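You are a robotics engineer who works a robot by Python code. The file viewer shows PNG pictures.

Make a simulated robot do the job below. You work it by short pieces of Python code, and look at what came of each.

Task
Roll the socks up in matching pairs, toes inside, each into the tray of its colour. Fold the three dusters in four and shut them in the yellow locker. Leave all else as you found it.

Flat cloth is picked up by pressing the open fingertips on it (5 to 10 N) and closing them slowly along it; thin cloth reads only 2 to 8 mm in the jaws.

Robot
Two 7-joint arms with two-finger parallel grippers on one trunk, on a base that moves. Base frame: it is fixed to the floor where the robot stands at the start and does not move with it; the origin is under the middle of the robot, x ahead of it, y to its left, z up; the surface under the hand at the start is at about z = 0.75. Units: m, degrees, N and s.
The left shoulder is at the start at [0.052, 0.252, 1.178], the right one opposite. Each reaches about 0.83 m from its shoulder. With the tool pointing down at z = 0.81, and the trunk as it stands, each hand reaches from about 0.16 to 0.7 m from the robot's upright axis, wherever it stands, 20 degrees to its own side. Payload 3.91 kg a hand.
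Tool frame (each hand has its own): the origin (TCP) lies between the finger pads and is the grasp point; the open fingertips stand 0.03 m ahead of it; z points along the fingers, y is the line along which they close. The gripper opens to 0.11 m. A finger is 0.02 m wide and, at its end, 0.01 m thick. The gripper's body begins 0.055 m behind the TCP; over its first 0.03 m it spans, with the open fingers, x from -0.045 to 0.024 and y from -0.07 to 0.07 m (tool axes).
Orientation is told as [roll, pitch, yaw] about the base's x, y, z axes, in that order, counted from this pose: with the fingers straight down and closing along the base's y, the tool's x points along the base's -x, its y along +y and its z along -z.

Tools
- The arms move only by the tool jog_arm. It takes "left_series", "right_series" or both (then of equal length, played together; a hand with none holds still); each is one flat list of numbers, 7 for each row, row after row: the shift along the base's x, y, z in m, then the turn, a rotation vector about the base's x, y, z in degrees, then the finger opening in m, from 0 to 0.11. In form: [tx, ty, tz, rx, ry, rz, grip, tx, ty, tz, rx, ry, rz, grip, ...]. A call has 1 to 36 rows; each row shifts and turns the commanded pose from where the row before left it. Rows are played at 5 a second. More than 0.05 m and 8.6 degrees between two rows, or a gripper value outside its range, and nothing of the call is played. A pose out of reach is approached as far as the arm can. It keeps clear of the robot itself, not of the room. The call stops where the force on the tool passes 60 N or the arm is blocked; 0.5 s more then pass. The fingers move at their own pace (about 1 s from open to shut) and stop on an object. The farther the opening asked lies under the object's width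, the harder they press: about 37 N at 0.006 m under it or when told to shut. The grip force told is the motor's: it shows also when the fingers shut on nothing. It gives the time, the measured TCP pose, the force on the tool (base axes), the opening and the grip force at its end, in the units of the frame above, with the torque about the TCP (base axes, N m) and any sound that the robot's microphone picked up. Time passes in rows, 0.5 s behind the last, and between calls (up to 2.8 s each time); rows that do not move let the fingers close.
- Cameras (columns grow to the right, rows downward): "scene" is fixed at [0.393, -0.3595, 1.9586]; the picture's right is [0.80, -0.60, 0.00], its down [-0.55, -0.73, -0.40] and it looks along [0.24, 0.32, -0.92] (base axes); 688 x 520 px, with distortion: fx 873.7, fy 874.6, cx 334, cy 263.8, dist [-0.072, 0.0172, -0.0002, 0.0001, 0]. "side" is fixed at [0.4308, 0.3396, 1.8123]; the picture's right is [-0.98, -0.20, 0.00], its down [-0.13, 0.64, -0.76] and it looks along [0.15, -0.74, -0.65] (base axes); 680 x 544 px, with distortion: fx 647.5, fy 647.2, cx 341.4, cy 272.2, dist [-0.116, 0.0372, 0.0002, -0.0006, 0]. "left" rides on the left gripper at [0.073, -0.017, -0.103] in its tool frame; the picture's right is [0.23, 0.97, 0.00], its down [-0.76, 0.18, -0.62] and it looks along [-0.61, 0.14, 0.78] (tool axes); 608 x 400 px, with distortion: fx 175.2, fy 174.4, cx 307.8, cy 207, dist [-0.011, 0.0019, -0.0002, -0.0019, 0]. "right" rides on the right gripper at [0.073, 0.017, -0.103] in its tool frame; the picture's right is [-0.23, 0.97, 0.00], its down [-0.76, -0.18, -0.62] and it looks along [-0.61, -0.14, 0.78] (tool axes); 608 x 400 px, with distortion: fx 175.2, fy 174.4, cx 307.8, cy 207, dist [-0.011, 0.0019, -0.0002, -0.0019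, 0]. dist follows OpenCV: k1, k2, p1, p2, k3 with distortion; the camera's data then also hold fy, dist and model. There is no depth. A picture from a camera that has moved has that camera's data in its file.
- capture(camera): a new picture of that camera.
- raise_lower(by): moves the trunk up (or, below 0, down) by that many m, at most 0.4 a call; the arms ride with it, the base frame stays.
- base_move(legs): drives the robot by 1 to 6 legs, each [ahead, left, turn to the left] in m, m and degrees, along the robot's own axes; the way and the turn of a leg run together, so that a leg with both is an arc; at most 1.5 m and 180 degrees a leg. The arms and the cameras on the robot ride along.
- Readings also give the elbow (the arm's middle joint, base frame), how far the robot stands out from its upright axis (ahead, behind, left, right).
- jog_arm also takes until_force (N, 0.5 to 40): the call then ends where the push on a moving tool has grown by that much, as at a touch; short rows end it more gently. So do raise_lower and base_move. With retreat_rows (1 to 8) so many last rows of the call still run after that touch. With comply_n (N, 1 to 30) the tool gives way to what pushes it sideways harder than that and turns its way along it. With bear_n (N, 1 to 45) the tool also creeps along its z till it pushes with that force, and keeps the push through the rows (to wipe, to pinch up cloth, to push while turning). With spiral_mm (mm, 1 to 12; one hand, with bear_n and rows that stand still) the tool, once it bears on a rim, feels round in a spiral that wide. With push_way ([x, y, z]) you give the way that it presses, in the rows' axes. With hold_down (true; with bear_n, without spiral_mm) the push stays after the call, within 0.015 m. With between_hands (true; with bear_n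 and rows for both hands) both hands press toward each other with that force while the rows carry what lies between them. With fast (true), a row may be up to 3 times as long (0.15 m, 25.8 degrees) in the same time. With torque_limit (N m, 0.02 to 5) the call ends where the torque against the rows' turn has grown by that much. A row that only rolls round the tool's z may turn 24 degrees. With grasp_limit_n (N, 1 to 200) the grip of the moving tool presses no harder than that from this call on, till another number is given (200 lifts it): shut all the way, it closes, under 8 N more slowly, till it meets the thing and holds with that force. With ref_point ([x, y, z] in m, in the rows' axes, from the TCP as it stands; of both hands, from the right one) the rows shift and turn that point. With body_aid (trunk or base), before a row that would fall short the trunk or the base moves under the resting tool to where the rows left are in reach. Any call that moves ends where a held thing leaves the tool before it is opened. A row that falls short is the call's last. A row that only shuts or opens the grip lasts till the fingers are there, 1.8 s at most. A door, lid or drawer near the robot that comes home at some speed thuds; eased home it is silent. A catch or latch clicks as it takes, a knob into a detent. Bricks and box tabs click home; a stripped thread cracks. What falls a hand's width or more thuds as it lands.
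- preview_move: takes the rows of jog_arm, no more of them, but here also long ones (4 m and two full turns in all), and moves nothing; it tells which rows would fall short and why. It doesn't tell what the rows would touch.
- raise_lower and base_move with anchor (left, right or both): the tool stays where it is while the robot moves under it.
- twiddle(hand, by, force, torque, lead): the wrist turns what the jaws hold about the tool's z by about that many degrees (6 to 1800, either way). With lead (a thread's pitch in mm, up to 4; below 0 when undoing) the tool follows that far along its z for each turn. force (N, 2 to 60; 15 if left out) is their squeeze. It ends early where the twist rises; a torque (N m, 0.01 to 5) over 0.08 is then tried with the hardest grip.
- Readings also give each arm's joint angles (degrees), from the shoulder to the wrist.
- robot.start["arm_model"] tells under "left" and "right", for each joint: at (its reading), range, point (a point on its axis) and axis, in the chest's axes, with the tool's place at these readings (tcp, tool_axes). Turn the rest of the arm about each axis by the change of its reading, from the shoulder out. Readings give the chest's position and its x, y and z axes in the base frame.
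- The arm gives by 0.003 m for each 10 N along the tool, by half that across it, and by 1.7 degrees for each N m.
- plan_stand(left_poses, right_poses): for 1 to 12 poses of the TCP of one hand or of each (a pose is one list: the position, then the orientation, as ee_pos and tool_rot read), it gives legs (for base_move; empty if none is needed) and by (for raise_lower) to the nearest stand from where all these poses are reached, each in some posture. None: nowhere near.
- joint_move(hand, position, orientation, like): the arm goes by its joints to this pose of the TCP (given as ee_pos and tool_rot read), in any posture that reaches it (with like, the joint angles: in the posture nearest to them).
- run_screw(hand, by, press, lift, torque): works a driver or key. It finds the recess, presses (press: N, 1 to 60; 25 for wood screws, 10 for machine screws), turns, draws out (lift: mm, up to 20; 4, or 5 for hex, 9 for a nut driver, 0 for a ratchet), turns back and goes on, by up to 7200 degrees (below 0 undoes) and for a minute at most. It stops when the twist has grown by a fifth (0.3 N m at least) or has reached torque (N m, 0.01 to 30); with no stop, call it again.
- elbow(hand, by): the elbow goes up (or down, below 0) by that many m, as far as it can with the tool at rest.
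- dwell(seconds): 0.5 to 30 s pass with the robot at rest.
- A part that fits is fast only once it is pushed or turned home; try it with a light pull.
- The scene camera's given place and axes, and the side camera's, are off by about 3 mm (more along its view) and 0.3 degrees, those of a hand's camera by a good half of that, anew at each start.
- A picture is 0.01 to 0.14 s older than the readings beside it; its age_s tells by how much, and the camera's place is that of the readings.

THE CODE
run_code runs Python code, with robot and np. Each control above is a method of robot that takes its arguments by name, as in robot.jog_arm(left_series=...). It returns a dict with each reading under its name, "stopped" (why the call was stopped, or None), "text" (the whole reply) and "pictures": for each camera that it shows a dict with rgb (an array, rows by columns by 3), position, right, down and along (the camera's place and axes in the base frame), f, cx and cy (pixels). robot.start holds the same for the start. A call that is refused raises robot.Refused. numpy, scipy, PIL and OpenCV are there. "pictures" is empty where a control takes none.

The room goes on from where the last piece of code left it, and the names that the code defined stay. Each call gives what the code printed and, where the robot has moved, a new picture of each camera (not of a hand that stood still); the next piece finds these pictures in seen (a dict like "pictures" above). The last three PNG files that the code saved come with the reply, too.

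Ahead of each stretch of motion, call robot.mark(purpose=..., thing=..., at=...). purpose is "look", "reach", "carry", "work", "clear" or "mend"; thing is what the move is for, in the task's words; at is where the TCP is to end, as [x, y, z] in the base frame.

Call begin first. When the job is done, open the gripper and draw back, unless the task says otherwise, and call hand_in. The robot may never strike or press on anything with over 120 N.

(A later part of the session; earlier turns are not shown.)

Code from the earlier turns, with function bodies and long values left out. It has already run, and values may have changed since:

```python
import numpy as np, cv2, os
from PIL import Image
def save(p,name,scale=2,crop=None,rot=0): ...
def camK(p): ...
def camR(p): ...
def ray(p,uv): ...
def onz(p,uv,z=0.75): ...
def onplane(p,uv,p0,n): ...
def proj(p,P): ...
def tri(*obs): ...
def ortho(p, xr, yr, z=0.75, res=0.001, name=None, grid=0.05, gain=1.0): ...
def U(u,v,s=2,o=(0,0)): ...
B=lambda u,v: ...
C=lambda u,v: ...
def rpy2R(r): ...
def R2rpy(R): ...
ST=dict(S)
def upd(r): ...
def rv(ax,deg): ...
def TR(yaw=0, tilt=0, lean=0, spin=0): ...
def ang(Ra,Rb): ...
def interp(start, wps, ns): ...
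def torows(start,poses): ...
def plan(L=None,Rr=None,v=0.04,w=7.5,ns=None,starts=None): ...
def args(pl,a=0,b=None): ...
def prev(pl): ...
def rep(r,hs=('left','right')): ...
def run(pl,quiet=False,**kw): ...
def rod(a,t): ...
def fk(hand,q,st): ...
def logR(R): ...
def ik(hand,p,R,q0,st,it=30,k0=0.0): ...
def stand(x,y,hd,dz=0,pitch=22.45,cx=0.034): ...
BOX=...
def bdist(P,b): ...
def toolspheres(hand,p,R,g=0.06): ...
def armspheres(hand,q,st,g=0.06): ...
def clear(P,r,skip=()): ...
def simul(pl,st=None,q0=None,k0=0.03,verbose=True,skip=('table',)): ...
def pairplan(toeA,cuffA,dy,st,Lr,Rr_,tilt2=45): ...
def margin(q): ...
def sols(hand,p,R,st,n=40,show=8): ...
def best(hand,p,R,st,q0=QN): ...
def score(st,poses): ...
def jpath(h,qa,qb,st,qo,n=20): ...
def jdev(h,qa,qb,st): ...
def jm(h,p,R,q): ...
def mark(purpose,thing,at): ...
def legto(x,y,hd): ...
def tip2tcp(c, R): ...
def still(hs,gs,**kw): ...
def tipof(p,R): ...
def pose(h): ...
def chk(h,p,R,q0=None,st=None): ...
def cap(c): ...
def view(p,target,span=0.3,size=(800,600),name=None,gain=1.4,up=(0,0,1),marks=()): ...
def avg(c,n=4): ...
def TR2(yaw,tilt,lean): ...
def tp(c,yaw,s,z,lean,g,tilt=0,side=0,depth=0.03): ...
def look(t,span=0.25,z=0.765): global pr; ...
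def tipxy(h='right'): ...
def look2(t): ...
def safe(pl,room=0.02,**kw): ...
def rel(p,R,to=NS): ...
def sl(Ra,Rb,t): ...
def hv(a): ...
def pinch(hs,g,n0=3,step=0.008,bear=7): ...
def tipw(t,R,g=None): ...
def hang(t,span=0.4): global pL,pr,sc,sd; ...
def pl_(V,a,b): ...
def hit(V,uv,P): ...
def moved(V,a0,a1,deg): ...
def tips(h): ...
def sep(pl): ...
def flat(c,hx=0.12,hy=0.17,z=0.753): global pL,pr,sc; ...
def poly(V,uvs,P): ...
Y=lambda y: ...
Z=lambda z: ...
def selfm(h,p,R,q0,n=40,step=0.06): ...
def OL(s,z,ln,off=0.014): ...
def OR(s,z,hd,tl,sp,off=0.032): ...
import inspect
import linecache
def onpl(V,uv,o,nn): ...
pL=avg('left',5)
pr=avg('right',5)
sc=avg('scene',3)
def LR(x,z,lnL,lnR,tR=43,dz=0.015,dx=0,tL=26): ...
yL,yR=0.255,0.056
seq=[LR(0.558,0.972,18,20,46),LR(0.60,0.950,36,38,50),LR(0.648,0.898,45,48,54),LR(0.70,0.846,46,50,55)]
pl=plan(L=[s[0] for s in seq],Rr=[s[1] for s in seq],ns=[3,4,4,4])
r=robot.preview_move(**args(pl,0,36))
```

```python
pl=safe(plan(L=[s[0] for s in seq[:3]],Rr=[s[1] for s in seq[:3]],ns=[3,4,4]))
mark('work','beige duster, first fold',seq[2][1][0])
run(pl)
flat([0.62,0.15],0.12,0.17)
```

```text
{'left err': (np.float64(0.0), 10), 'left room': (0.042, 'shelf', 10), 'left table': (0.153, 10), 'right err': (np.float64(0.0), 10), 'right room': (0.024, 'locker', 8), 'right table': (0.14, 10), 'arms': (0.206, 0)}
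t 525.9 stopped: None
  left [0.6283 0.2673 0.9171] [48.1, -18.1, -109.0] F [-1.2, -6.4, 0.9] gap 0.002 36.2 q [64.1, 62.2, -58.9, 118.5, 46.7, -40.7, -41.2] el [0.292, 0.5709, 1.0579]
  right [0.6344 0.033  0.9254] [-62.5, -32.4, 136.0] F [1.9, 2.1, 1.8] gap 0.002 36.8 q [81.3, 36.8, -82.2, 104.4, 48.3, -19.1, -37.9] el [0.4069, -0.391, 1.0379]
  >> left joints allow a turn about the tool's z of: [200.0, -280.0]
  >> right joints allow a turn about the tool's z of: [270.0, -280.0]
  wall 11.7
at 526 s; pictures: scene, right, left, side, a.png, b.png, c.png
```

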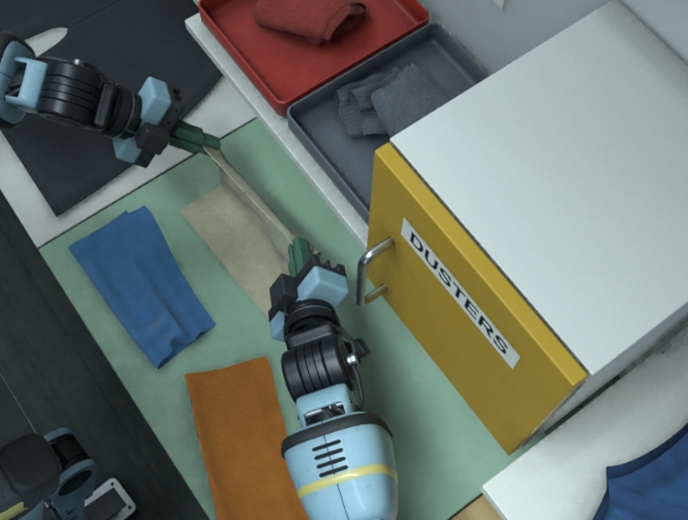

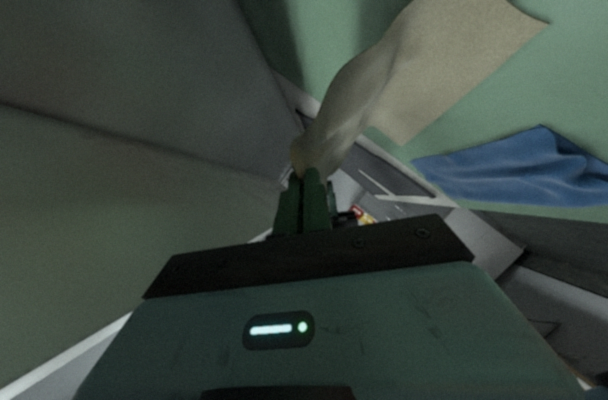

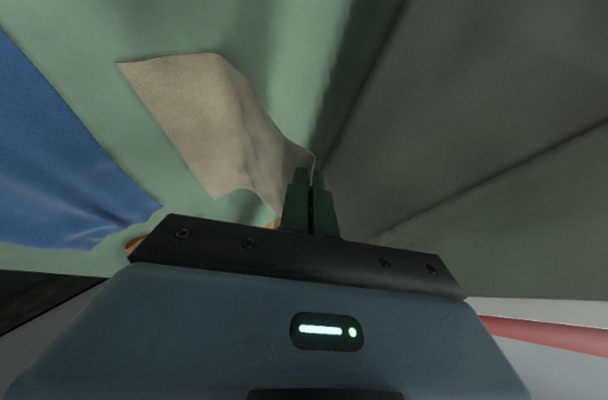

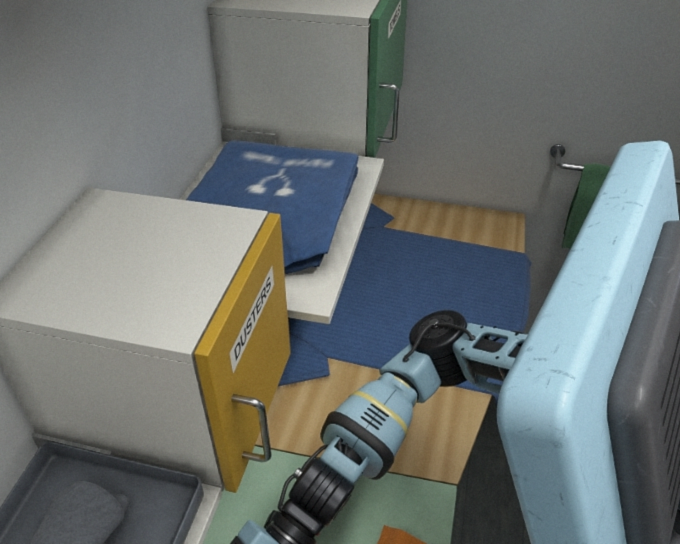

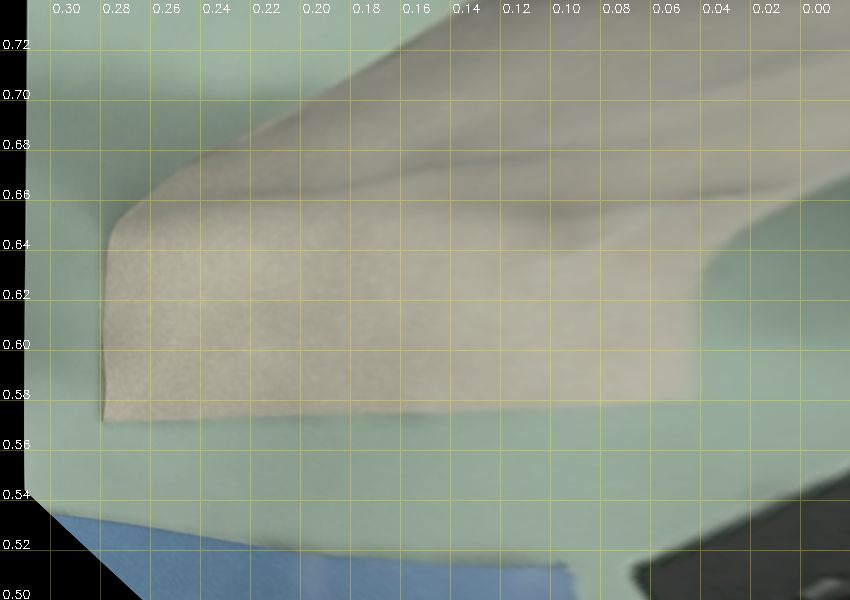

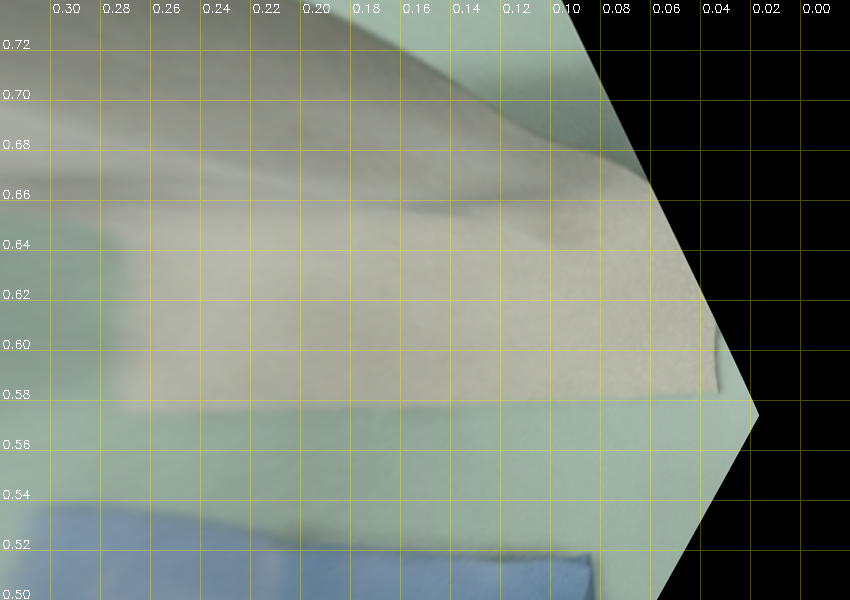

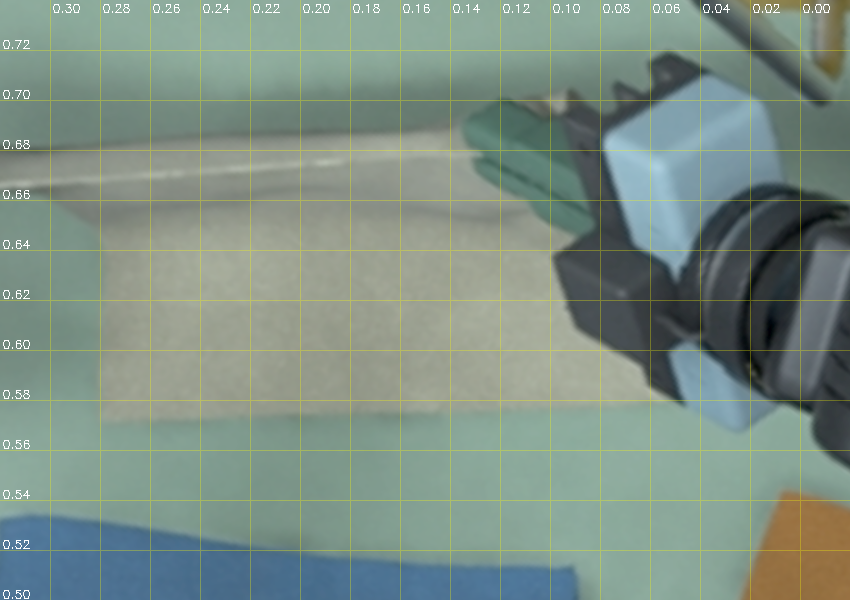

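```python
yL,yR=0.26,0.066
seq=[LR(0.70,0.846,42,42,50,0.015,0.008),LR(0.675,0.838,40,38,47,0.014,0.006),LR(0.64,0.812,38,32,44,0.011,0.002),LR(0.616,0.785,37,28,43,0.006,-0.002)]
pl=plan(L=[s[0] for s in seq],Rr=[s[1] for s in seq],ns=[4,2,3,3]);simul(pl);print(sep(pl))
pl=safe(pl)
mark('work','beige duster, first fold',seq[-1][1][0])
run(pl)
flat([0.63,0.155],0.10,0.17,z=0.756)
```

```text
3 left [ 67.  54. -62. 101.  56. -37. -54.] el [0.32 0.54 1.03]
3 right [ 91.  28. -96.  85.  70. -11. -47.] el [ 0.45 -0.34  1.07]
5 left [ 64.  56. -61. 105.  54. -38. -51.] el [0.31 0.55 1.04]
5 right [ 85.  29. -88.  91.  57. -22. -37.] el [ 0.43 -0.35  1.04]
8 left [ 59.  58. -61. 109.  50. -37. -47.] el [0.29 0.56 1.03]
8 right [ 79.  30. -85.  96.  51. -30. -30.] el [ 0.42 -0.36  1.02]
11 left [ 54.  59. -61. 110.  46. -35. -45.] el [0.28 0.56 1.02]
11 right [ 74.  30. -84.  97.  49. -32. -29.] el [ 0.4  -0.35  1.  ]
{'left err': (np.float64(0.0), 11), 'left room': (0.032, 'shelf', 1), 'left table': (0.054, 11), 'right err': (np.float64(0.0), 11), 'right room': (0.023, 'locker', 2), 'right table': (0.057, 11), 'arms': (0.206, 7)}
[0.197, 0.196, 0.195, 0.195, 0.195, 0.195, 0.194, 0.194, 0.194, 0.194, 0.194, 0.194]
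{'left err': (np.float64(0.0), 11), 'left room': (0.032, 'shelf', 1), 'left table': (0.054, 11), 'right err': (np.float64(0.0), 11), 'right room': (0.023, 'locker', 2), 'right table': (0.057, 11), 'arms': (0.206, 7)}
t 529.0 stopped: None
  left [0.5999 0.2744 0.8058] [40.1, -20.6, -106.2] F [-1.3, -4.0, 0.8] gap 0.002 36.8 q [55.6, 59.1, -63.1, 109.9, 45.5, -33.8, -44.0] el [0.279, 0.5599, 1.026]
  right [0.6046 0.0451 0.8098] [-35.9, -37.0, 113.6] F [1.7, 0.5, 1.9] gap 0.002 37.4 q [77.8, 29.8, -88.2, 96.7, 48.5, -29.5, -25.3] el [0.412, -0.355, 1.009]
  >> left joints allow a turn about the tool's z of: [220.0, -290.0]
  >> right joints allow a turn about the tool's z of: [260.0, -280.0]
  wall 9.5
at 529 s; pictures: scene, right, left, side, a.png, b.png, c.png
```

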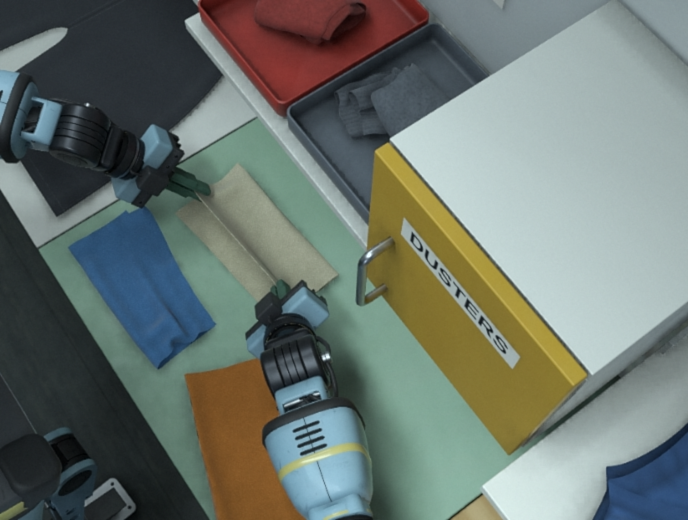

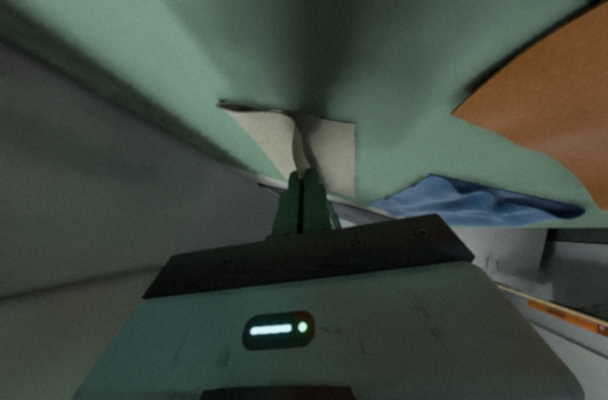

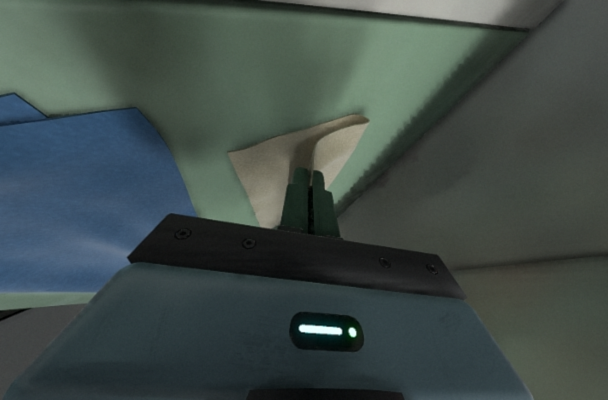

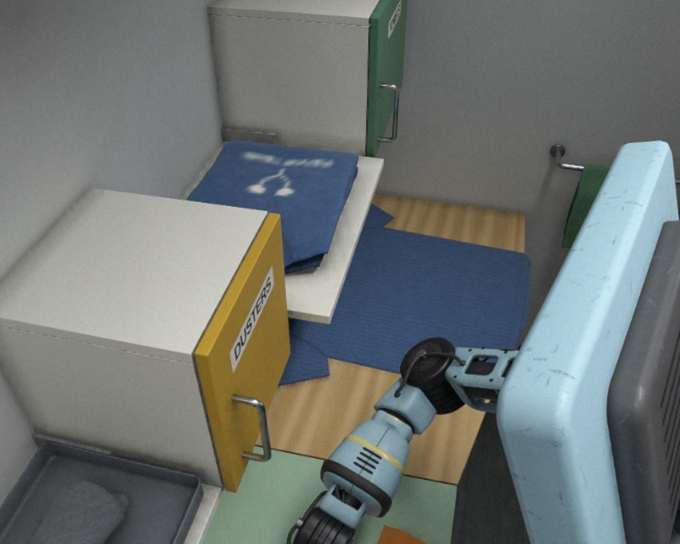

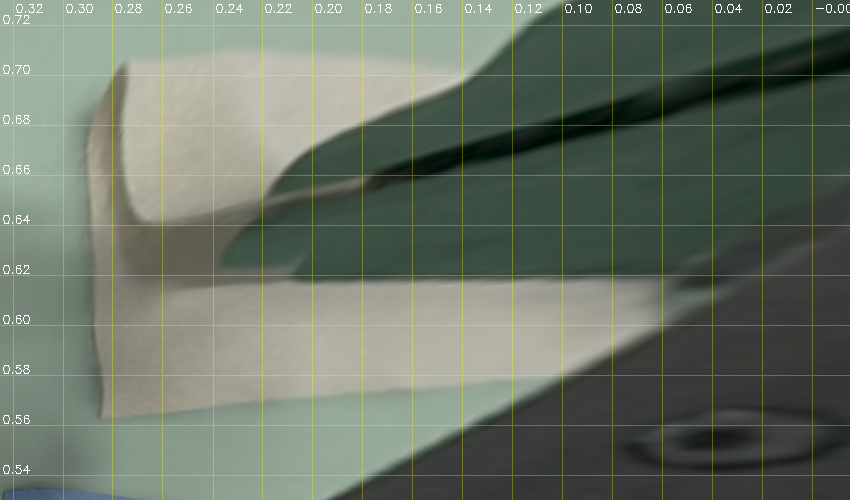

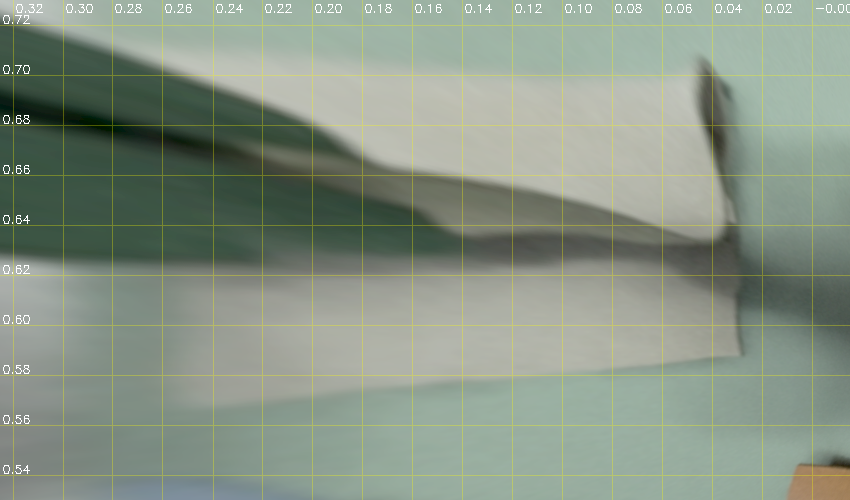

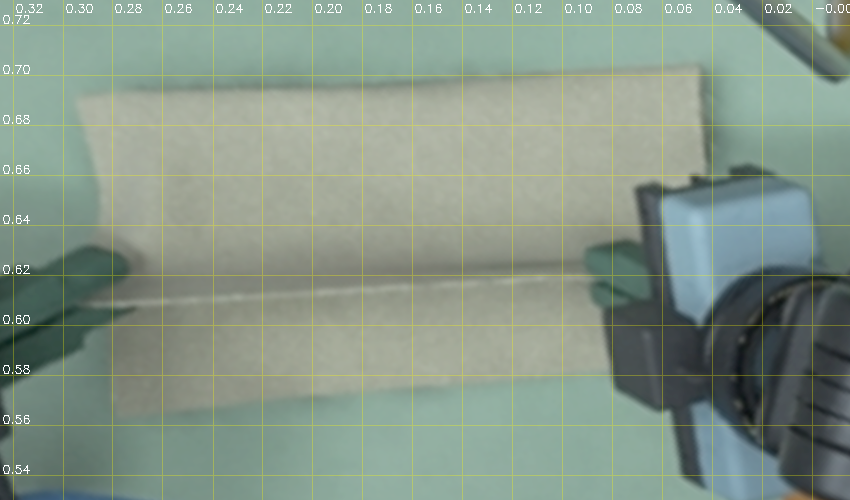

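```python
yL,yR=0.264,0.069
seq=[LR(0.602,0.773,37,27,43,0.003,0.004),LR(0.594,0.764,38,27,43,0.002,0.008)]
pl=plan(L=[s[0] for s in seq],Rr=[s[1] for s in seq],ns=[2,2]);print(sep(pl))
pl=safe(pl)
run(pl)
pL=avg('left',3);pr=avg('right',3);sc=avg('scene',2)
Va=view(pL,[0.62,0.27,0.76],0.18,size=(800,500),gain=1.8,name='a.png');Vb=view(pr,[0.63,0.05,0.76],0.18,size=(800,500),gain=2,name='b.png')
ortho(sc,(0.53,0.73),(-0.015,0.325),z=0.757,res=0.0004,grid=0.02,gain=1.4,name='c.png');
```

```text
[0.195, 0.195, 0.195, 0.195]
{'left err': (np.float64(0.0), 3), 'left room': (0.128, 'lshelf', 0), 'left table': (0.031, 3), 'right err': (np.float64(0.0), 3), 'right room': (0.105, 'locker', 0), 'right table': (0.034, 3), 'arms': (0.207, 0)}
t 530.3 stopped: None
  left [0.5775 0.2768 0.7859] [40.9, -20.0, -106.6] F [-0.9, -4.2, 0.8] gap 0.002 37.0 q [50.3, 60.0, -62.2, 111.3, 38.6, -31.3, -40.6] el [0.263, 0.563, 1.019]
  right [0.5916 0.0483 0.7864] [-35.0, -37.5, 112.8] F [1.6, 0.1, 1.9] gap 0.002 36.9 q [74.4, 29.0, -88.1, 95.5, 45.3, -28.5, -24.3] el [0.4031, -0.3508, 0.993]
  >> left joints allow a turn about the tool's z of: [220.0, -290.0]
  >> right joints allow a turn about the tool's z of: [260.0, -280.0]
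  wall 5.3
at 530 s; pictures: scene, right, left, side, a.png, b.png, c.png
```

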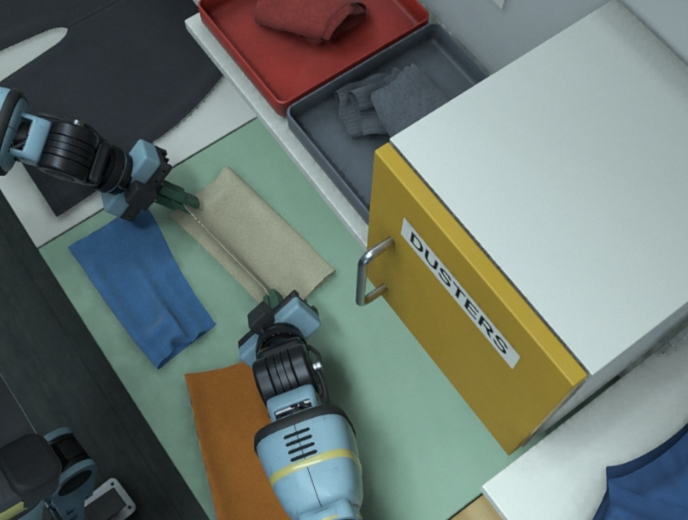

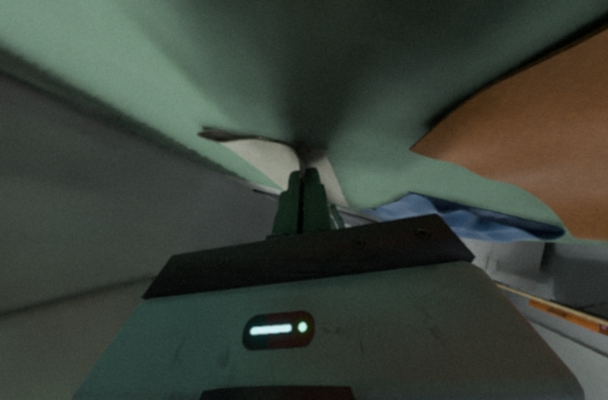

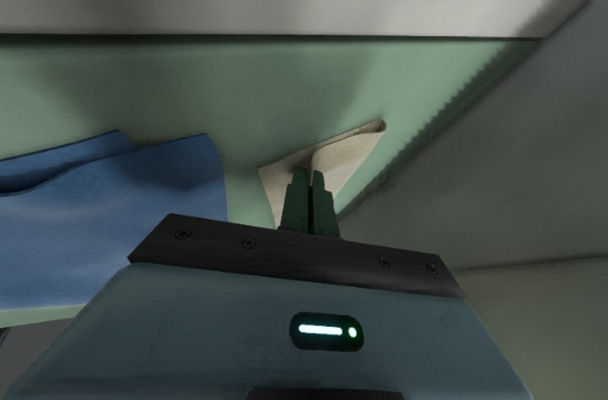

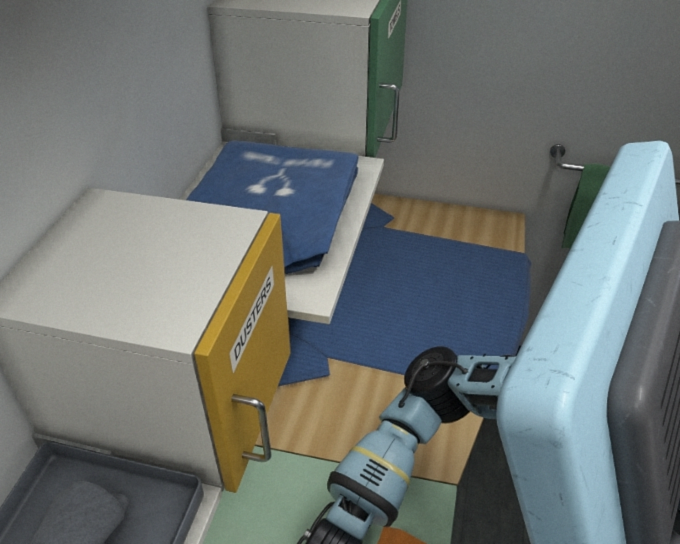

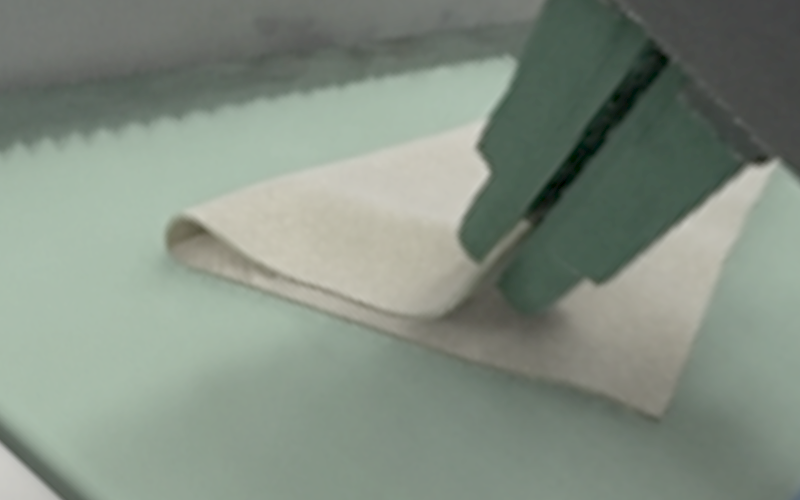

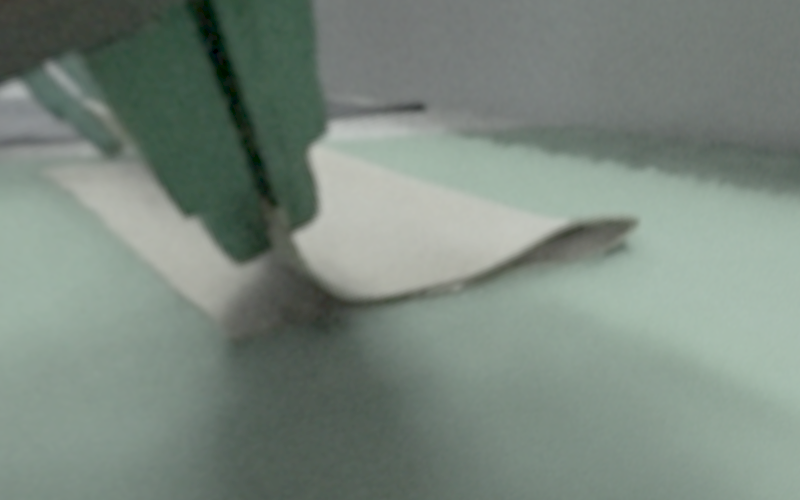

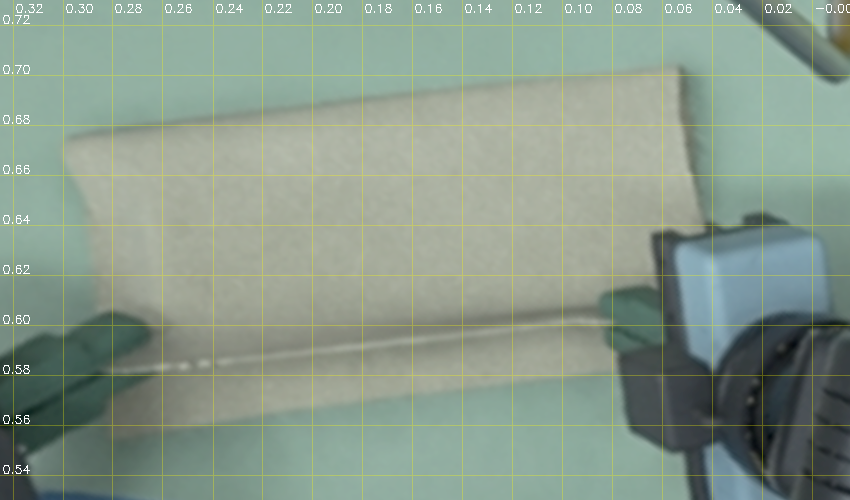

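```python
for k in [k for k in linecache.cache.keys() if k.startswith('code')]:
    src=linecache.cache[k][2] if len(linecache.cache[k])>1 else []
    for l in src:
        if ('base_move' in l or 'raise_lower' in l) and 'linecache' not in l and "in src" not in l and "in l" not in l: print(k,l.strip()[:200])
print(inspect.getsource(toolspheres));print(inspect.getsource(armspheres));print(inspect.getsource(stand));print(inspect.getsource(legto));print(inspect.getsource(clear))
Image.fromarray((255*(robot.start['pictures']['left']['rgb']/255.)**(1/2.0)).astype(np.uint8)).resize((1216,800)).save('a.png')
Image.fromarray((255*(robot.start['pictures']['right']['rgb']/255.)**(1/2.0)).astype(np.uint8)).resize((1216,800)).save('b.png')
print(robot.start['text'][:1500])
```

```text
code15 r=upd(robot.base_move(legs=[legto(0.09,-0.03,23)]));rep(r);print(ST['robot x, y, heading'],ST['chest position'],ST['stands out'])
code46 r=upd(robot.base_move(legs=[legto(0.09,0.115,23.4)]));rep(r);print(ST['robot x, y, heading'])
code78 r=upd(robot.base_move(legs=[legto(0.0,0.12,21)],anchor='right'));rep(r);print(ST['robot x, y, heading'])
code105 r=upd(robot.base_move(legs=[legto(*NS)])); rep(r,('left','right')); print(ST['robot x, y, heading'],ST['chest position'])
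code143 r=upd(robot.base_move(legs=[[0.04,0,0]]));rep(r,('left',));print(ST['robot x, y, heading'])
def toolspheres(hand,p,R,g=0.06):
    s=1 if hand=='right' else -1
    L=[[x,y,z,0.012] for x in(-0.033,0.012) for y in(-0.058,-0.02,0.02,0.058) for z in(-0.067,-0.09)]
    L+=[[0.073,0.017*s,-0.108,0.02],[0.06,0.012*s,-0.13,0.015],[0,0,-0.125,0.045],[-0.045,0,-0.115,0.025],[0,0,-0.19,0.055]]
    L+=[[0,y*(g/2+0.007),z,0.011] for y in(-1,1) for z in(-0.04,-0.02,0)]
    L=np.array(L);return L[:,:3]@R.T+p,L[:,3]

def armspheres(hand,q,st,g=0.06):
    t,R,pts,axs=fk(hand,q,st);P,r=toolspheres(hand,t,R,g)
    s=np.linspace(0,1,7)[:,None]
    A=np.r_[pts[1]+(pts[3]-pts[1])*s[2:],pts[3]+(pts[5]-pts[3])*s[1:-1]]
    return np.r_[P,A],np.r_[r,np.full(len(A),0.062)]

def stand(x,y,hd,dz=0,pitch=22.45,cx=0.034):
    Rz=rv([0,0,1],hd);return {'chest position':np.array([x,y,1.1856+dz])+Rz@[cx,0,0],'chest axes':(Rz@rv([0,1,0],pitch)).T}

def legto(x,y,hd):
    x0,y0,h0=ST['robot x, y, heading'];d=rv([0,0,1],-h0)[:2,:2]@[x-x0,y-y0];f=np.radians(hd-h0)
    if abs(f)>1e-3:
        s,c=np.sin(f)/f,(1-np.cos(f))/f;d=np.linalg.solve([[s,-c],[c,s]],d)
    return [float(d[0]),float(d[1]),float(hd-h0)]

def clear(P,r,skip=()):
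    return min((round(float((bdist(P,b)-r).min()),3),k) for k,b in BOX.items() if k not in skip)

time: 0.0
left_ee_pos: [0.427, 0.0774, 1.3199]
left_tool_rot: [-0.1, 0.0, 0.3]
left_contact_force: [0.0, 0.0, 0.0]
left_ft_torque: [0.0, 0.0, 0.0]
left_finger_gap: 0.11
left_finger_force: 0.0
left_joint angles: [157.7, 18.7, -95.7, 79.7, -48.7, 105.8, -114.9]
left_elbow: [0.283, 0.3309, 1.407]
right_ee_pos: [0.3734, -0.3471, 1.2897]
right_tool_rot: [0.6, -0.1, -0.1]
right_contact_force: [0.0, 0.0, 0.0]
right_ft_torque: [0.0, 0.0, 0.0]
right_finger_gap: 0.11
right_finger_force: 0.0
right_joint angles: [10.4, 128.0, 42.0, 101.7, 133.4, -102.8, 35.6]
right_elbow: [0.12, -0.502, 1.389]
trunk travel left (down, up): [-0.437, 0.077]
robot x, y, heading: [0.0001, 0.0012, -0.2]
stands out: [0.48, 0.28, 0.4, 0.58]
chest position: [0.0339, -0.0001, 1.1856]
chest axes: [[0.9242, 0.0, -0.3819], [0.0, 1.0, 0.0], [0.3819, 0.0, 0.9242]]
at 530 s; pictures: a.png, b.png
```

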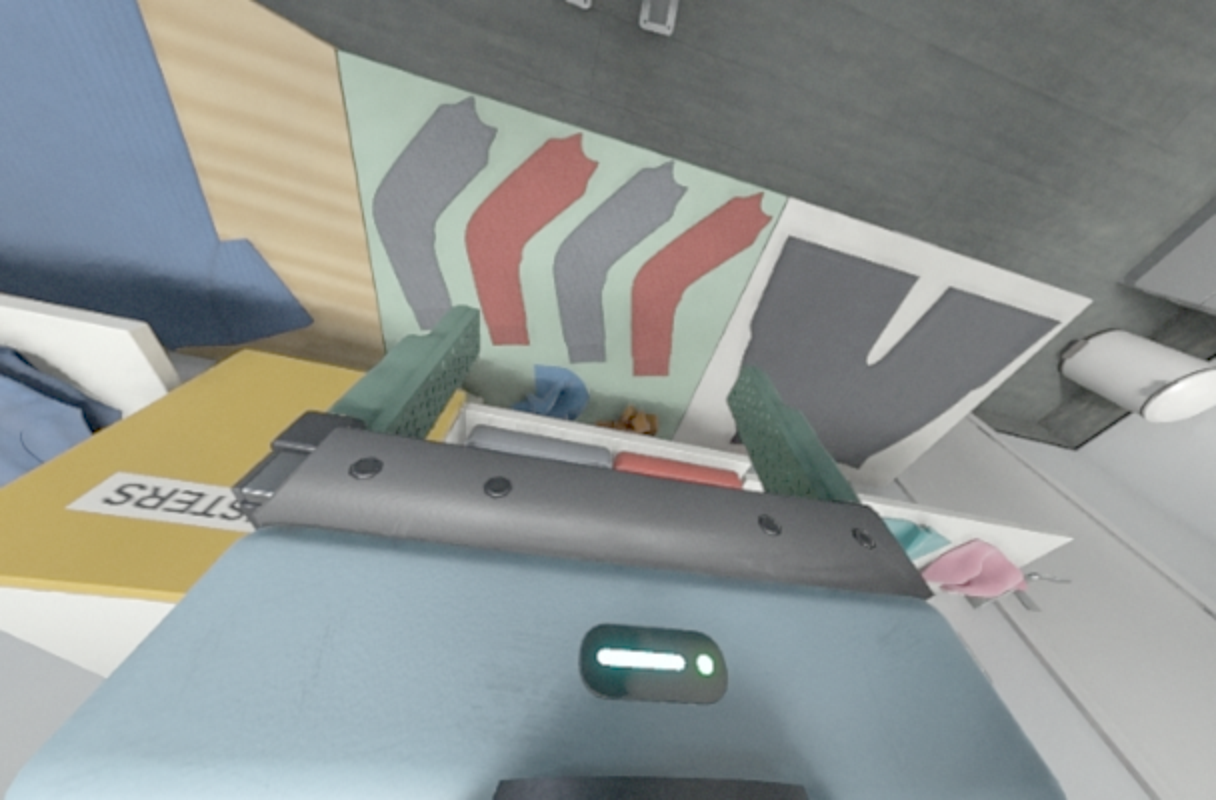

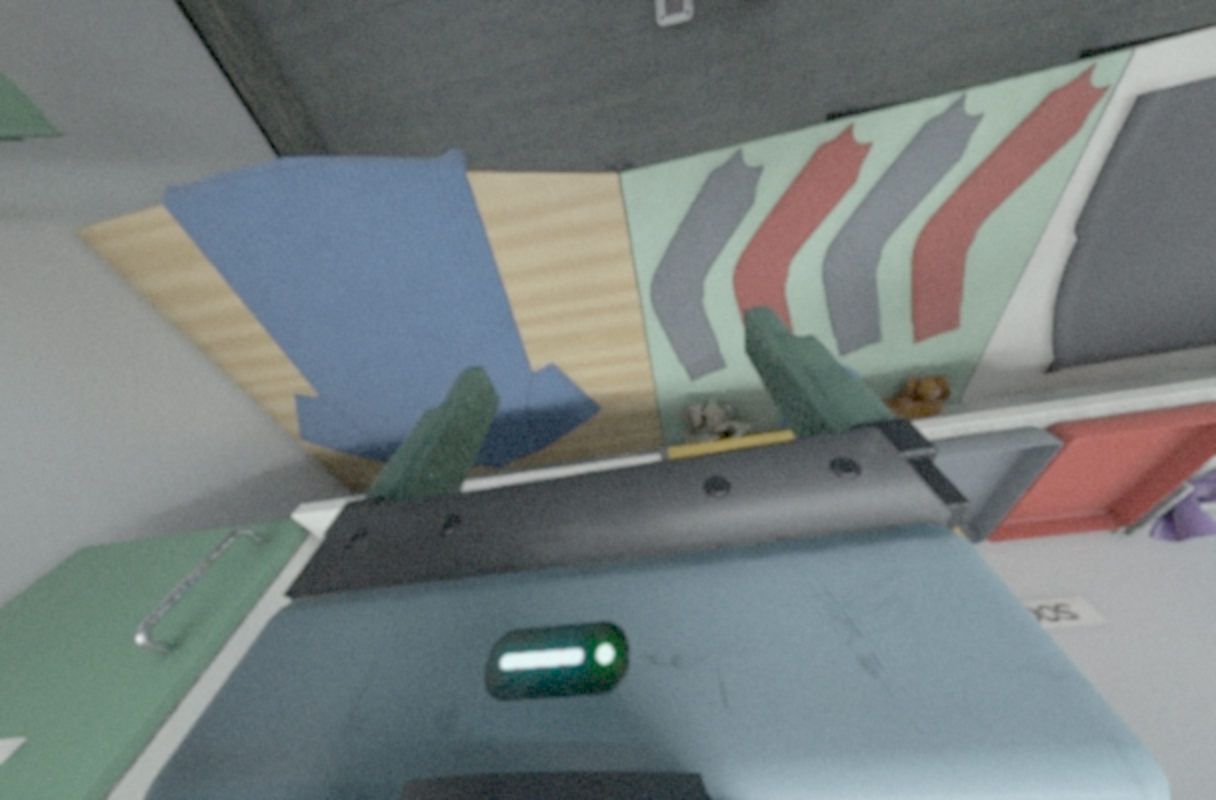

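```python
Pr=robot.start['pictures']['right'];Pl=robot.start['pictures']['left']
for uv in((828,116),(878,110),(1082,54),(1135,46)):
    print('feet',[onz(Pr,np.array(uv)/2,z).round(3) for z in(0.0,0.03,0.7)])
for uv in((620,172),(470,170),(165,205),(80,232)): print('rtable',onz(Pr,np.array(uv)/2,0.75).round(3))
print('robot front',[tri((Pr,(675/2,22/2)),(Pl,uv)) for uv in((657/2,32/2),(578/2,6/2))])
print('wall',onz(Pr,(280/2,155/2),0).round(2),onz(Pr,(178/2,0),0).round(2))
print(ST['stands out'])
```

```text
feet [array([0.396, 0.331, 0.   ]), array([0.394, 0.316, 0.03 ]), array([ 0.348, -0.002,  0.7  ])]
feet [array([0.415, 0.479, 0.   ]), array([0.413, 0.462, 0.03 ]), array([0.358, 0.072, 0.7  ])]
feet [array([0.415, 1.027, 0.   ]), array([0.413, 0.998, 0.03 ]), array([0.358, 0.344, 0.7  ])]
feet [array([0.432, 1.165, 0.   ]), array([0.429, 1.133, 0.03 ]), array([0.366, 0.413, 0.7  ])]
rtable [ 0.343 -0.327  0.75 ]
rtable [ 0.289 -0.546  0.75 ]
rtable [ 0.22  -1.035  0.75 ]
rtable [ 0.218 -1.208  0.75 ]
robot front [(array([-0.168 ,  0.1733, -1.6234]), [0.0279, 0.0279]), (array([ 0.101 , -0.1041,  0.0118]), [0.0023, 0.0023])]
wall [ 0.1  -1.36  0.  ] [-0.23 -1.36  0.  ]
[0.52, 0.28, 0.6, 0.46]
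at 530 s; pictures: none, as the robot has not moved
```

```python
BOX0=dict(BOX)
def openbox(door=True):
    B=dict(BOX0);del B['locker'];del B['handle']
    B['lkL']=([0.666,-0.083,1.04],[1,-0.068,1.32]);B['lkR']=([0.666,-0.327,1.04],[1,-0.312,1.32])
    B['lkF']=([0.666,-0.327,1.04],[1,-0.068,1.056]);B['lkC']=([0.666,-0.327,1.30],[1,-0.068,1.32])
    if door: B['door']=([0.40,-0.345,1.04],[0.66,-0.31,1.32])
    return B
def setbox(B): BOX.clear();BOX.update(B)
def LK(x,y,z,L,psi=0,g=0): return tipw([x,y,z],rv([0,0,1],psi)@TR2(-90,0,L),g)
HG=np.array([0.66,-0.325,0]);HB=np.array([0.619,-0.105,1.14])
def DP(a,h0=0,tilt=80,g=0,back=0):
    Q=rv([0,0,1],a);R=Q@TR(h0,tilt);return tipw(HG+Q@(HB-HG)+(0.014-back)*R[:,2],R,g)
ql=np.array(ST['left_joint angles']);qr=np.array(ST['right_joint angles'])
for S_ in((0.09,-0.15,0),(0.10,-0.13,-10)):
    st=stand(*S_);print('stand',S_)
    setbox(openbox())
    for w in(tipw([0.46,0.203,0.755],TR(0,0)),tipw([0.445,-0.09,0.755],TR(-23,0)),tipw([0.63,0.165,0.755],TR(6,20)),LK(0.56,-0.15,1.18,75,-10),LK(0.85,-0.2,1.185,82,-5),LK(0.79,-0.2,1.12,62,-5),LK(0.74,-0.2,1.075,52,-5)):
        chk('left',w[0],w[1],ql,st=st)
    setbox(openbox(False))
    for a in(0,30,60,85):
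        w=DP(a);chk('right',w[0],w[1],qr,st=st)
setbox(BOX0)
```

```text
stand (0.09, -0.15, 0)
left [0.46  0.203 0.785] [ 39.  62. -40. 116.  57. -85.  42.] m 28 e 0.0 el [0.22 0.39 1.02] (0.166, 'shelf')
left [ 0.445 -0.09   0.785] [  58.   21.  -66.  111.   41. -104.   50.] m 11 e 0.0 el [0.34 0.19 0.92] (0.174, 'door')
left [0.62  0.164 0.783] [ 48.  39. -34.  97.  34. -81.  37.] m 34 e 0.0 el [0.28 0.3  0.95] (0.082, 'shelf')
left [ 0.531 -0.145  1.188] [  93.    9.  -63.  134.    5. -114.  -27.] m 1 e 0.0117 el [0.46 0.13 1.08] (0.114, 'door')
left [ 0.82  -0.197  1.189] [ 98.  -3. -59.  67.  -5. -62. -30.] m 20 e 0.0 el [0.47 0.06 1.11] (0.012, 'lkL')
left [ 0.764 -0.198  1.134] [ 98.  -0. -61.  77.  15. -80. -33.] m 23 e 0.0 el [0.47 0.07 1.11] (0.013, 'lkL')
left [ 0.716 -0.198  1.093] [ 97.   2. -64.  85.  23. -90. -30.] m 25 e 0.0 el [0.47 0.09 1.1 ] (-0.003, 'lkF')
right [ 0.603 -0.105  1.143] [ 65. -11. -52. 113. -35. -94.  39.] m 12 e 0.0 el [ 0.37 -0.31  0.95] (0.052, 'lkL')
right [ 0.501 -0.163  1.143] [ 62.  12. -48. 143.   0. -90.  36.] m 1 e 0.0397 el [ 0.37 -0.45  0.94] (0.111, 'rshelf')
right [ 0.441 -0.264  1.143] [ 64.  74. -40. 143.  54. -27.  33.] m 1 e 0.1536 el [ 0.23 -0.72  1.11] (0.015, 'rshelf')
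right [ 0.436 -0.362  1.143] [ 75.  90. -53. 132. 163. -43. -80.] m 1 e 0.0169 el [ 0.17 -0.73  1.18] (0.071, 'rshelf')
stand (0.1, -0.13, -10)
left [0.46  0.203 0.785] [ 20.  77. -31. 126.  58. -72.  54.] m 18 e 0.0 el [0.27 0.42 1.09] (0.166, 'shelf')
left [ 0.445 -0.09   0.785] [  54.   28.  -65.  119.   42. -104.   60.] m 11 e 0.0 el [0.39 0.21 0.92] (0.174, 'door')
left [0.62  0.164 0.783] [ 34.  51. -27. 109.  36. -79.  48.] m 35 e 0.0 el [0.31 0.34 0.97] (0.082, 'shelf')
left [ 0.531 -0.145  1.188] [  59.  -16.  -41.  140.  -38. -111.  -78.] m 4 e 0.0 el [ 0.38 -0.04  0.94] (0.115, 'door')
left [ 0.82  -0.197  1.189] [ 94.   8. -55.  81.  -7. -73. -32.] m 31 e 0.0 el [0.52 0.07 1.09] (0.011, 'lkL')
left [ 0.764 -0.198  1.134] [ 95.  10. -59.  89.  12. -90. -30.] m 25 e 0.0 el [0.52 0.09 1.1 ] (0.013, 'lkL')
left [ 0.716 -0.198  1.093] [ 96.  12. -63.  95.  23. -98. -24.] m 17 e 0.0 el [0.52 0.1  1.1 ] (-0.003, 'lkF')
right [ 0.603 -0.105  1.143] [ 69. -13. -58. 110. -28. -92.  44.] m 10 e 0.0 el [ 0.36 -0.33  0.97] (0.052, 'lkL')
right [ 0.501 -0.163  1.143] [ 65.  10. -52. 142.   6. -84.  37.] m 2 e 0.0 el [ 0.34 -0.46  0.95] (0.121, 'rshelf')
right [ 0.441 -0.264  1.143] [ 76.  61. -51. 143.  67. -29.  18.] m 1 e 0.0495 el [ 0.21 -0.69  1.09] (0.071, 'rshelf')
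right [ 0.436 -0.362  1.143] [ 63.  67. -32. 125. 144. -55. -59.] m 19 e 0.0 el [ 0.17 -0.7   1.08] (0.072, 'rshelf')
at 530 s; pictures: none, as the robot has not moved
```

```python
for S_ in((0.0,-0.15,-12),(0.02,-0.14,-18),(0.0,-0.10,-20)):
    st=stand(*S_);print('stand',S_)
    setbox(openbox())
    for w in(tipw([0.46,0.203,0.755],TR(0,0)),tipw([0.445,-0.09,0.755],TR(-23,0)),tipw([0.63,0.165,0.755],TR(6,20)),LK(0.58,-0.17,1.18,75,-10),LK(0.85,-0.205,1.185,82,-3),LK(0.74,-0.205,1.075,50,-3)):
        chk('left',w[0],w[1],ql,st=st)
    setbox(openbox(False))
    for h0 in(0,15):
      for a in(0,30,60,85):
        w=DP(a,h0);print(h0,a,end=' ');chk('right',w[0],w[1],qr,st=st)
setbox(BOX0)
```

```text
stand (0.0, -0.15, -12)
left [0.46  0.203 0.785] [ 35.  70. -34. 108.  64. -77.  41.] m 36 e 0.0 el [0.22 0.38 1.06] (0.166, 'shelf')
left [ 0.445 -0.09   0.785] [  58.   30.  -57.  106.   46. -100.   47.] m 15 e 0.0 el [0.32 0.19 0.94] (0.174, 'door')
left [0.62  0.164 0.783] [ 48.  47. -29.  87.  40. -75.  37.] m 40 e 0.0 el [0.28 0.29 0.97] (0.082, 'shelf')
left [ 0.551 -0.165  1.188] [  90.   22.  -55.  125.    6. -104.  -30.] m 11 e 0.0 el [0.42 0.12 1.07] (0.095, 'door')
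left [ 0.82  -0.203  1.189] [101.   4. -53.  53.  -7. -55. -31.] m 27 e 0.0 el [0.43 0.02 1.13] (0.022, 'lkL')
left [ 0.717 -0.204  1.094] [ 98.  11. -59.  74.  24. -85. -34.] m 30 e 0.0 el [0.43 0.06 1.11] (-0.001, 'lkF')
0 0 right [ 0.603 -0.105  1.143] [ 84. -15. -61.  84. -17. -78.  57.] m 8 e 0.0 el [ 0.3  -0.36  1.04] (0.052, 'lkL')
0 30 right [ 0.501 -0.163  1.143] [ 72.   6. -51. 120.  12. -68.  34.] m 24 e 0.0 el [ 0.26 -0.48  0.97] (0.121, 'rshelf')
0 60 right [ 0.441 -0.264  1.143] [ 87.  45. -60. 125.  78. -29.   3.] m 19 e 0.0 el [ 0.18 -0.67  1.08] (0.1, 'rshelf')
0 85 right [ 0.436 -0.362  1.143] [ 76.  44. -39. 104. 131. -65. -54.] m 33 e 0.0 el [ 0.16 -0.67  1.05] (0.072, 'rshelf')
15 0 right [ 0.604 -0.109  1.143] [ 80.  -9. -56.  91.  -6. -65.  45.] m 14 e 0.0 el [ 0.29 -0.39  1.02] (0.061, 'lkL')
15 30 right [ 0.503 -0.166  1.143] [ 78.  16. -53. 117.  34. -51.  26.] m 27 e 0.0 el [ 0.26 -0.53  1.01] (0.098, 'rshelf')
15 60 right [ 0.445 -0.266  1.143] [ 84.  41. -54. 114. 114. -40. -35.] m 30 e 0.0 el [ 0.2  -0.65  1.07] (0.076, 'rshelf')
15 85 right [ 0.44  -0.362  1.143] [ 80.  35. -38.  91. 135. -83. -60.] m 29 e 0.0 el [ 0.21 -0.63  1.04] (0.045, 'rshelf')
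stand (0.02, -0.14, -18)
left [0.46  0.203 0.785] [ 19.  85. -32. 116.  68. -61.  51.] m 28 e 0.0 el [0.27 0.39 1.13] (0.166, 'shelf')
left [ 0.445 -0.09   0.785] [  53.   36.  -55.  114.   46. -100.   54.] m 15 e 0.0 el [0.35 0.2  0.94] (0.174, 'door')
left [0.62  0.164 0.783] [ 35.  57. -24.  98.  43. -72.  46.] m 43 e 0.0 el [0.3  0.32 1.  ] (0.082, 'shelf')
left [ 0.551 -0.165  1.188] [  90.   26.  -55.  132.    5. -112.  -28.] m 3 e 0.0 el [0.46 0.11 1.08] (0.095, 'door')
left [ 0.82  -0.203  1.189] [ 96.  14. -51.  70.  -8. -65. -32.] m 37 e 0.0 el [0.47 0.04 1.1 ] (0.022, 'lkL')
left [ 0.717 -0.204  1.094] [ 96.  20. -59.  86.  25. -92. -28.] m 23 e 0.0 el [0.47 0.07 1.1 ] (-0.001, 'lkF')
0 0 right [ 0.603 -0.105  1.143] [ 87. -17. -66.  85. -13. -78.  60.] m 6 e 0.0 el [ 0.3  -0.36  1.05] (0.052, 'lkL')
0 30 right [ 0.501 -0.163  1.143] [ 73.   4. -54. 120.  14. -66.  34.] m 24 e 0.0 el [ 0.25 -0.48  0.98] (0.121, 'rshelf')
0 60 right [ 0.441 -0.264  1.143] [ 88.  41. -63. 123.  83. -29.  -2.] m 21 e 0.0 el [ 0.17 -0.66  1.08] (0.1, 'rshelf')
0 85 right [ 0.436 -0.362  1.143] [ 78.  38. -41. 101. 130. -68. -54.] m 34 e 0.0 el [ 0.16 -0.65  1.04] (0.072, 'rshelf')
15 0 right [ 0.604 -0.109  1.143] [ 82. -12. -60.  91.  -3. -64.  47.] m 11 e 0.0 el [ 0.29 -0.39  1.03] (0.061, 'lkL')
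15 30 right [ 0.503 -0.166  1.143] [ 79.  12. -56. 116.  37. -50.  25.] m 28 e 0.0 el [ 0.25 -0.53  1.01] (0.098, 'rshelf')
15 60 right [ 0.445 -0.266  1.143] [ 84.  35. -55. 112. 114. -43. -37.] m 32 e 0.0 el [ 0.19 -0.64  1.06] (0.076, 'rshelf')
15 85 right [ 0.44  -0.362  1.143] [ 82.  29. -40.  88. 135. -86. -60.] m 29 e 0.0 el [ 0.2  -0.62  1.04] (0.045, 'rshelf')
stand (0.0, -0.1, -20)
left [0.46  0.203 0.785] [ 22.  78. -29. 116.  65. -69.  53.] m 28 e 0.0 el [0.27 0.41 1.1 ] (0.166, 'shelf')
left [ 0.445 -0.09   0.785] [  56.   32.  -55.  108.   45. -100.   54.] m 15 e 0.0 el [0.35 0.2  0.94] (0.174, 'door')
left [0.62  0.164 0.783] [ 38.  52. -24.  96.  39. -76.  47.] m 39 e 0.0 el [0.3  0.33 0.98] (0.082, 'shelf')
left [ 0.551 -0.165  1.188] [  89.   22.  -54.  125.    1. -110.  -31.] m 5 e 0.0 el [0.45 0.11 1.07] (0.095, 'door')
left [ 0.82  -0.203  1.189] [ 99.  10. -51.  58. -10. -61. -30.] m 33 e 0.0 el [0.45 0.04 1.12] (0.022, 'lkL')
left [ 0.717 -0.204  1.094] [ 98.  16. -58.  77.  22. -90. -30.] m 25 e 0.0 el [0.46 0.07 1.11] (-0.001, 'lkF')
0 0 right [ 0.603 -0.105  1.143] [ 85. -15. -63.  84. -12. -72.  56.] m 8 e 0.0 el [ 0.27 -0.35  1.05] (0.052, 'lkL')
0 30 right [ 0.501 -0.163  1.143] [ 75.   8. -53. 117.  21. -60.  31.] m 27 e 0.0 el [ 0.21 -0.47  0.99] (0.121, 'rshelf')
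0 60 right [ 0.441 -0.264  1.143] [ 88.  41. -61. 116. 101. -31. -21.] m 28 e 0.0 el [ 0.13 -0.63  1.08] (0.1, 'rshelf')
0 85 right [ 0.436 -0.362  1.143] [ 80.  34. -39.  90. 131. -76. -58.] m 33 e 0.0 el [ 0.14 -0.6   1.05] (0.072, 'rshelf')
15 0 right [ 0.604 -0.109  1.143] [ 82. -10. -57.  89.   1. -59.  43.] m 13 e 0.0 el [ 0.26 -0.38  1.03] (0.061, 'lkL')
15 30 right [ 0.503 -0.166  1.143] [ 83.  16. -57. 111.  46. -43.  20.] m 33 e 0.0 el [ 0.21 -0.52  1.03] (0.098, 'rshelf')
15 60 right [ 0.445 -0.266  1.143] [ 83.  33. -50. 104. 119. -51. -44.] m 40 e 0.0 el [ 0.16 -0.6   1.05] (0.076, 'rshelf')
15 85 right [ 0.44  -0.362  1.143] [ 86.  26. -41.  75. 135. -94. -65.] m 21 e 0.0 el [ 0.19 -0.57  1.06] (0.045, 'rshelf')
at 530 s; pictures: none, as the robot has not moved
```

```python
l0,L0=pose('left');r0,R0r=pose('right')
WL=[(l0-0.004*L0[:,2]+[0,0,0.006],L0,0.02),(l0-0.033*L0[:,2]+[0,0,0.006],L0,0.03),tipw([0.54,0.24,0.87],TR(-40,18),0.06)]
WR=[(r0-0.004*R0r[:,2]+[0,0,0.006],R0r,0.02),(r0-0.032*R0r[:,2]+[0,0,0.008],R0r,0.03),tipw([0.58,0.02,0.91],TR(48,55),0.045)]
pl=safe(plan(L=WL,Rr=WR,ns=[3,2,6]),room=0.02);simul(pl)
mark('clear','beige duster',WL[-1][0])
run(pl)
flat([0.63,0.155],0.10,0.17,z=0.756)
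```

```text
{'left err': (np.float64(0.0), 12), 'left room': (0.095, 'shelf', 12), 'left table': (0.033, 0), 'right err': (np.float64(0.0), 12), 'right room': (0.069, 'locker', 12), 'right table': (0.035, 0), 'arms': (0.158, 12)}
2 left [ 50.  61. -61. 113.  39. -32. -40.] el [0.26 0.57 1.02]
2 right [ 74.  30. -86.  97.  46. -30. -25.] el [ 0.4  -0.36  0.99]
4 left [ 49.  66. -60. 118.  40. -32. -39.] el [0.25 0.58 1.04]
4 right [ 74.  34. -85. 103.  46. -33. -25.] el [ 0.39 -0.38  1.  ]
12 left [ 61.  51. -49. 127.  58. -88.  20.] el [0.32 0.53 1.01]
12 right [ 57.  35. -56. 126.  29. -58.  25.] el [ 0.34 -0.38  0.95]
{'left err': (np.float64(0.0), 12), 'left room': (0.095, 'shelf', 12), 'left table': (0.033, 0), 'right err': (np.float64(0.0), 12), 'right room': (0.069, 'locker', 12), 'right table': (0.035, 0), 'arms': (0.158, 12)}
t 533.4 stopped: None
  left [0.5333 0.2461 0.8985] [0.1, -18.0, -40.0] F [-0.2, -1.1, 0.8] gap 0.0599 0.0 q [62.1, 51.8, -50.7, 126.6, 58.0, -86.8, 20.7] el [0.3201, 0.5351, 1.0201]
  right [0.5638 0.0014 0.9266] [1.0, -55.0, 47.1] F [2.0, -0.7, 2.2] gap 0.0448 0.0 q [60.4, 36.7, -60.6, 125.6, 29.3, -56.3, 29.1] el [0.3469, -0.3939, 0.9668]
  >> left joints allow a turn about the tool's z of: [200.0, -170.0]
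  >> right joints allow a turn about the tool's z of: [170.0, -300.0]
  wall 6.6
at 533 s; pictures: scene, right, left, side, a.png, b.png, c.png
```

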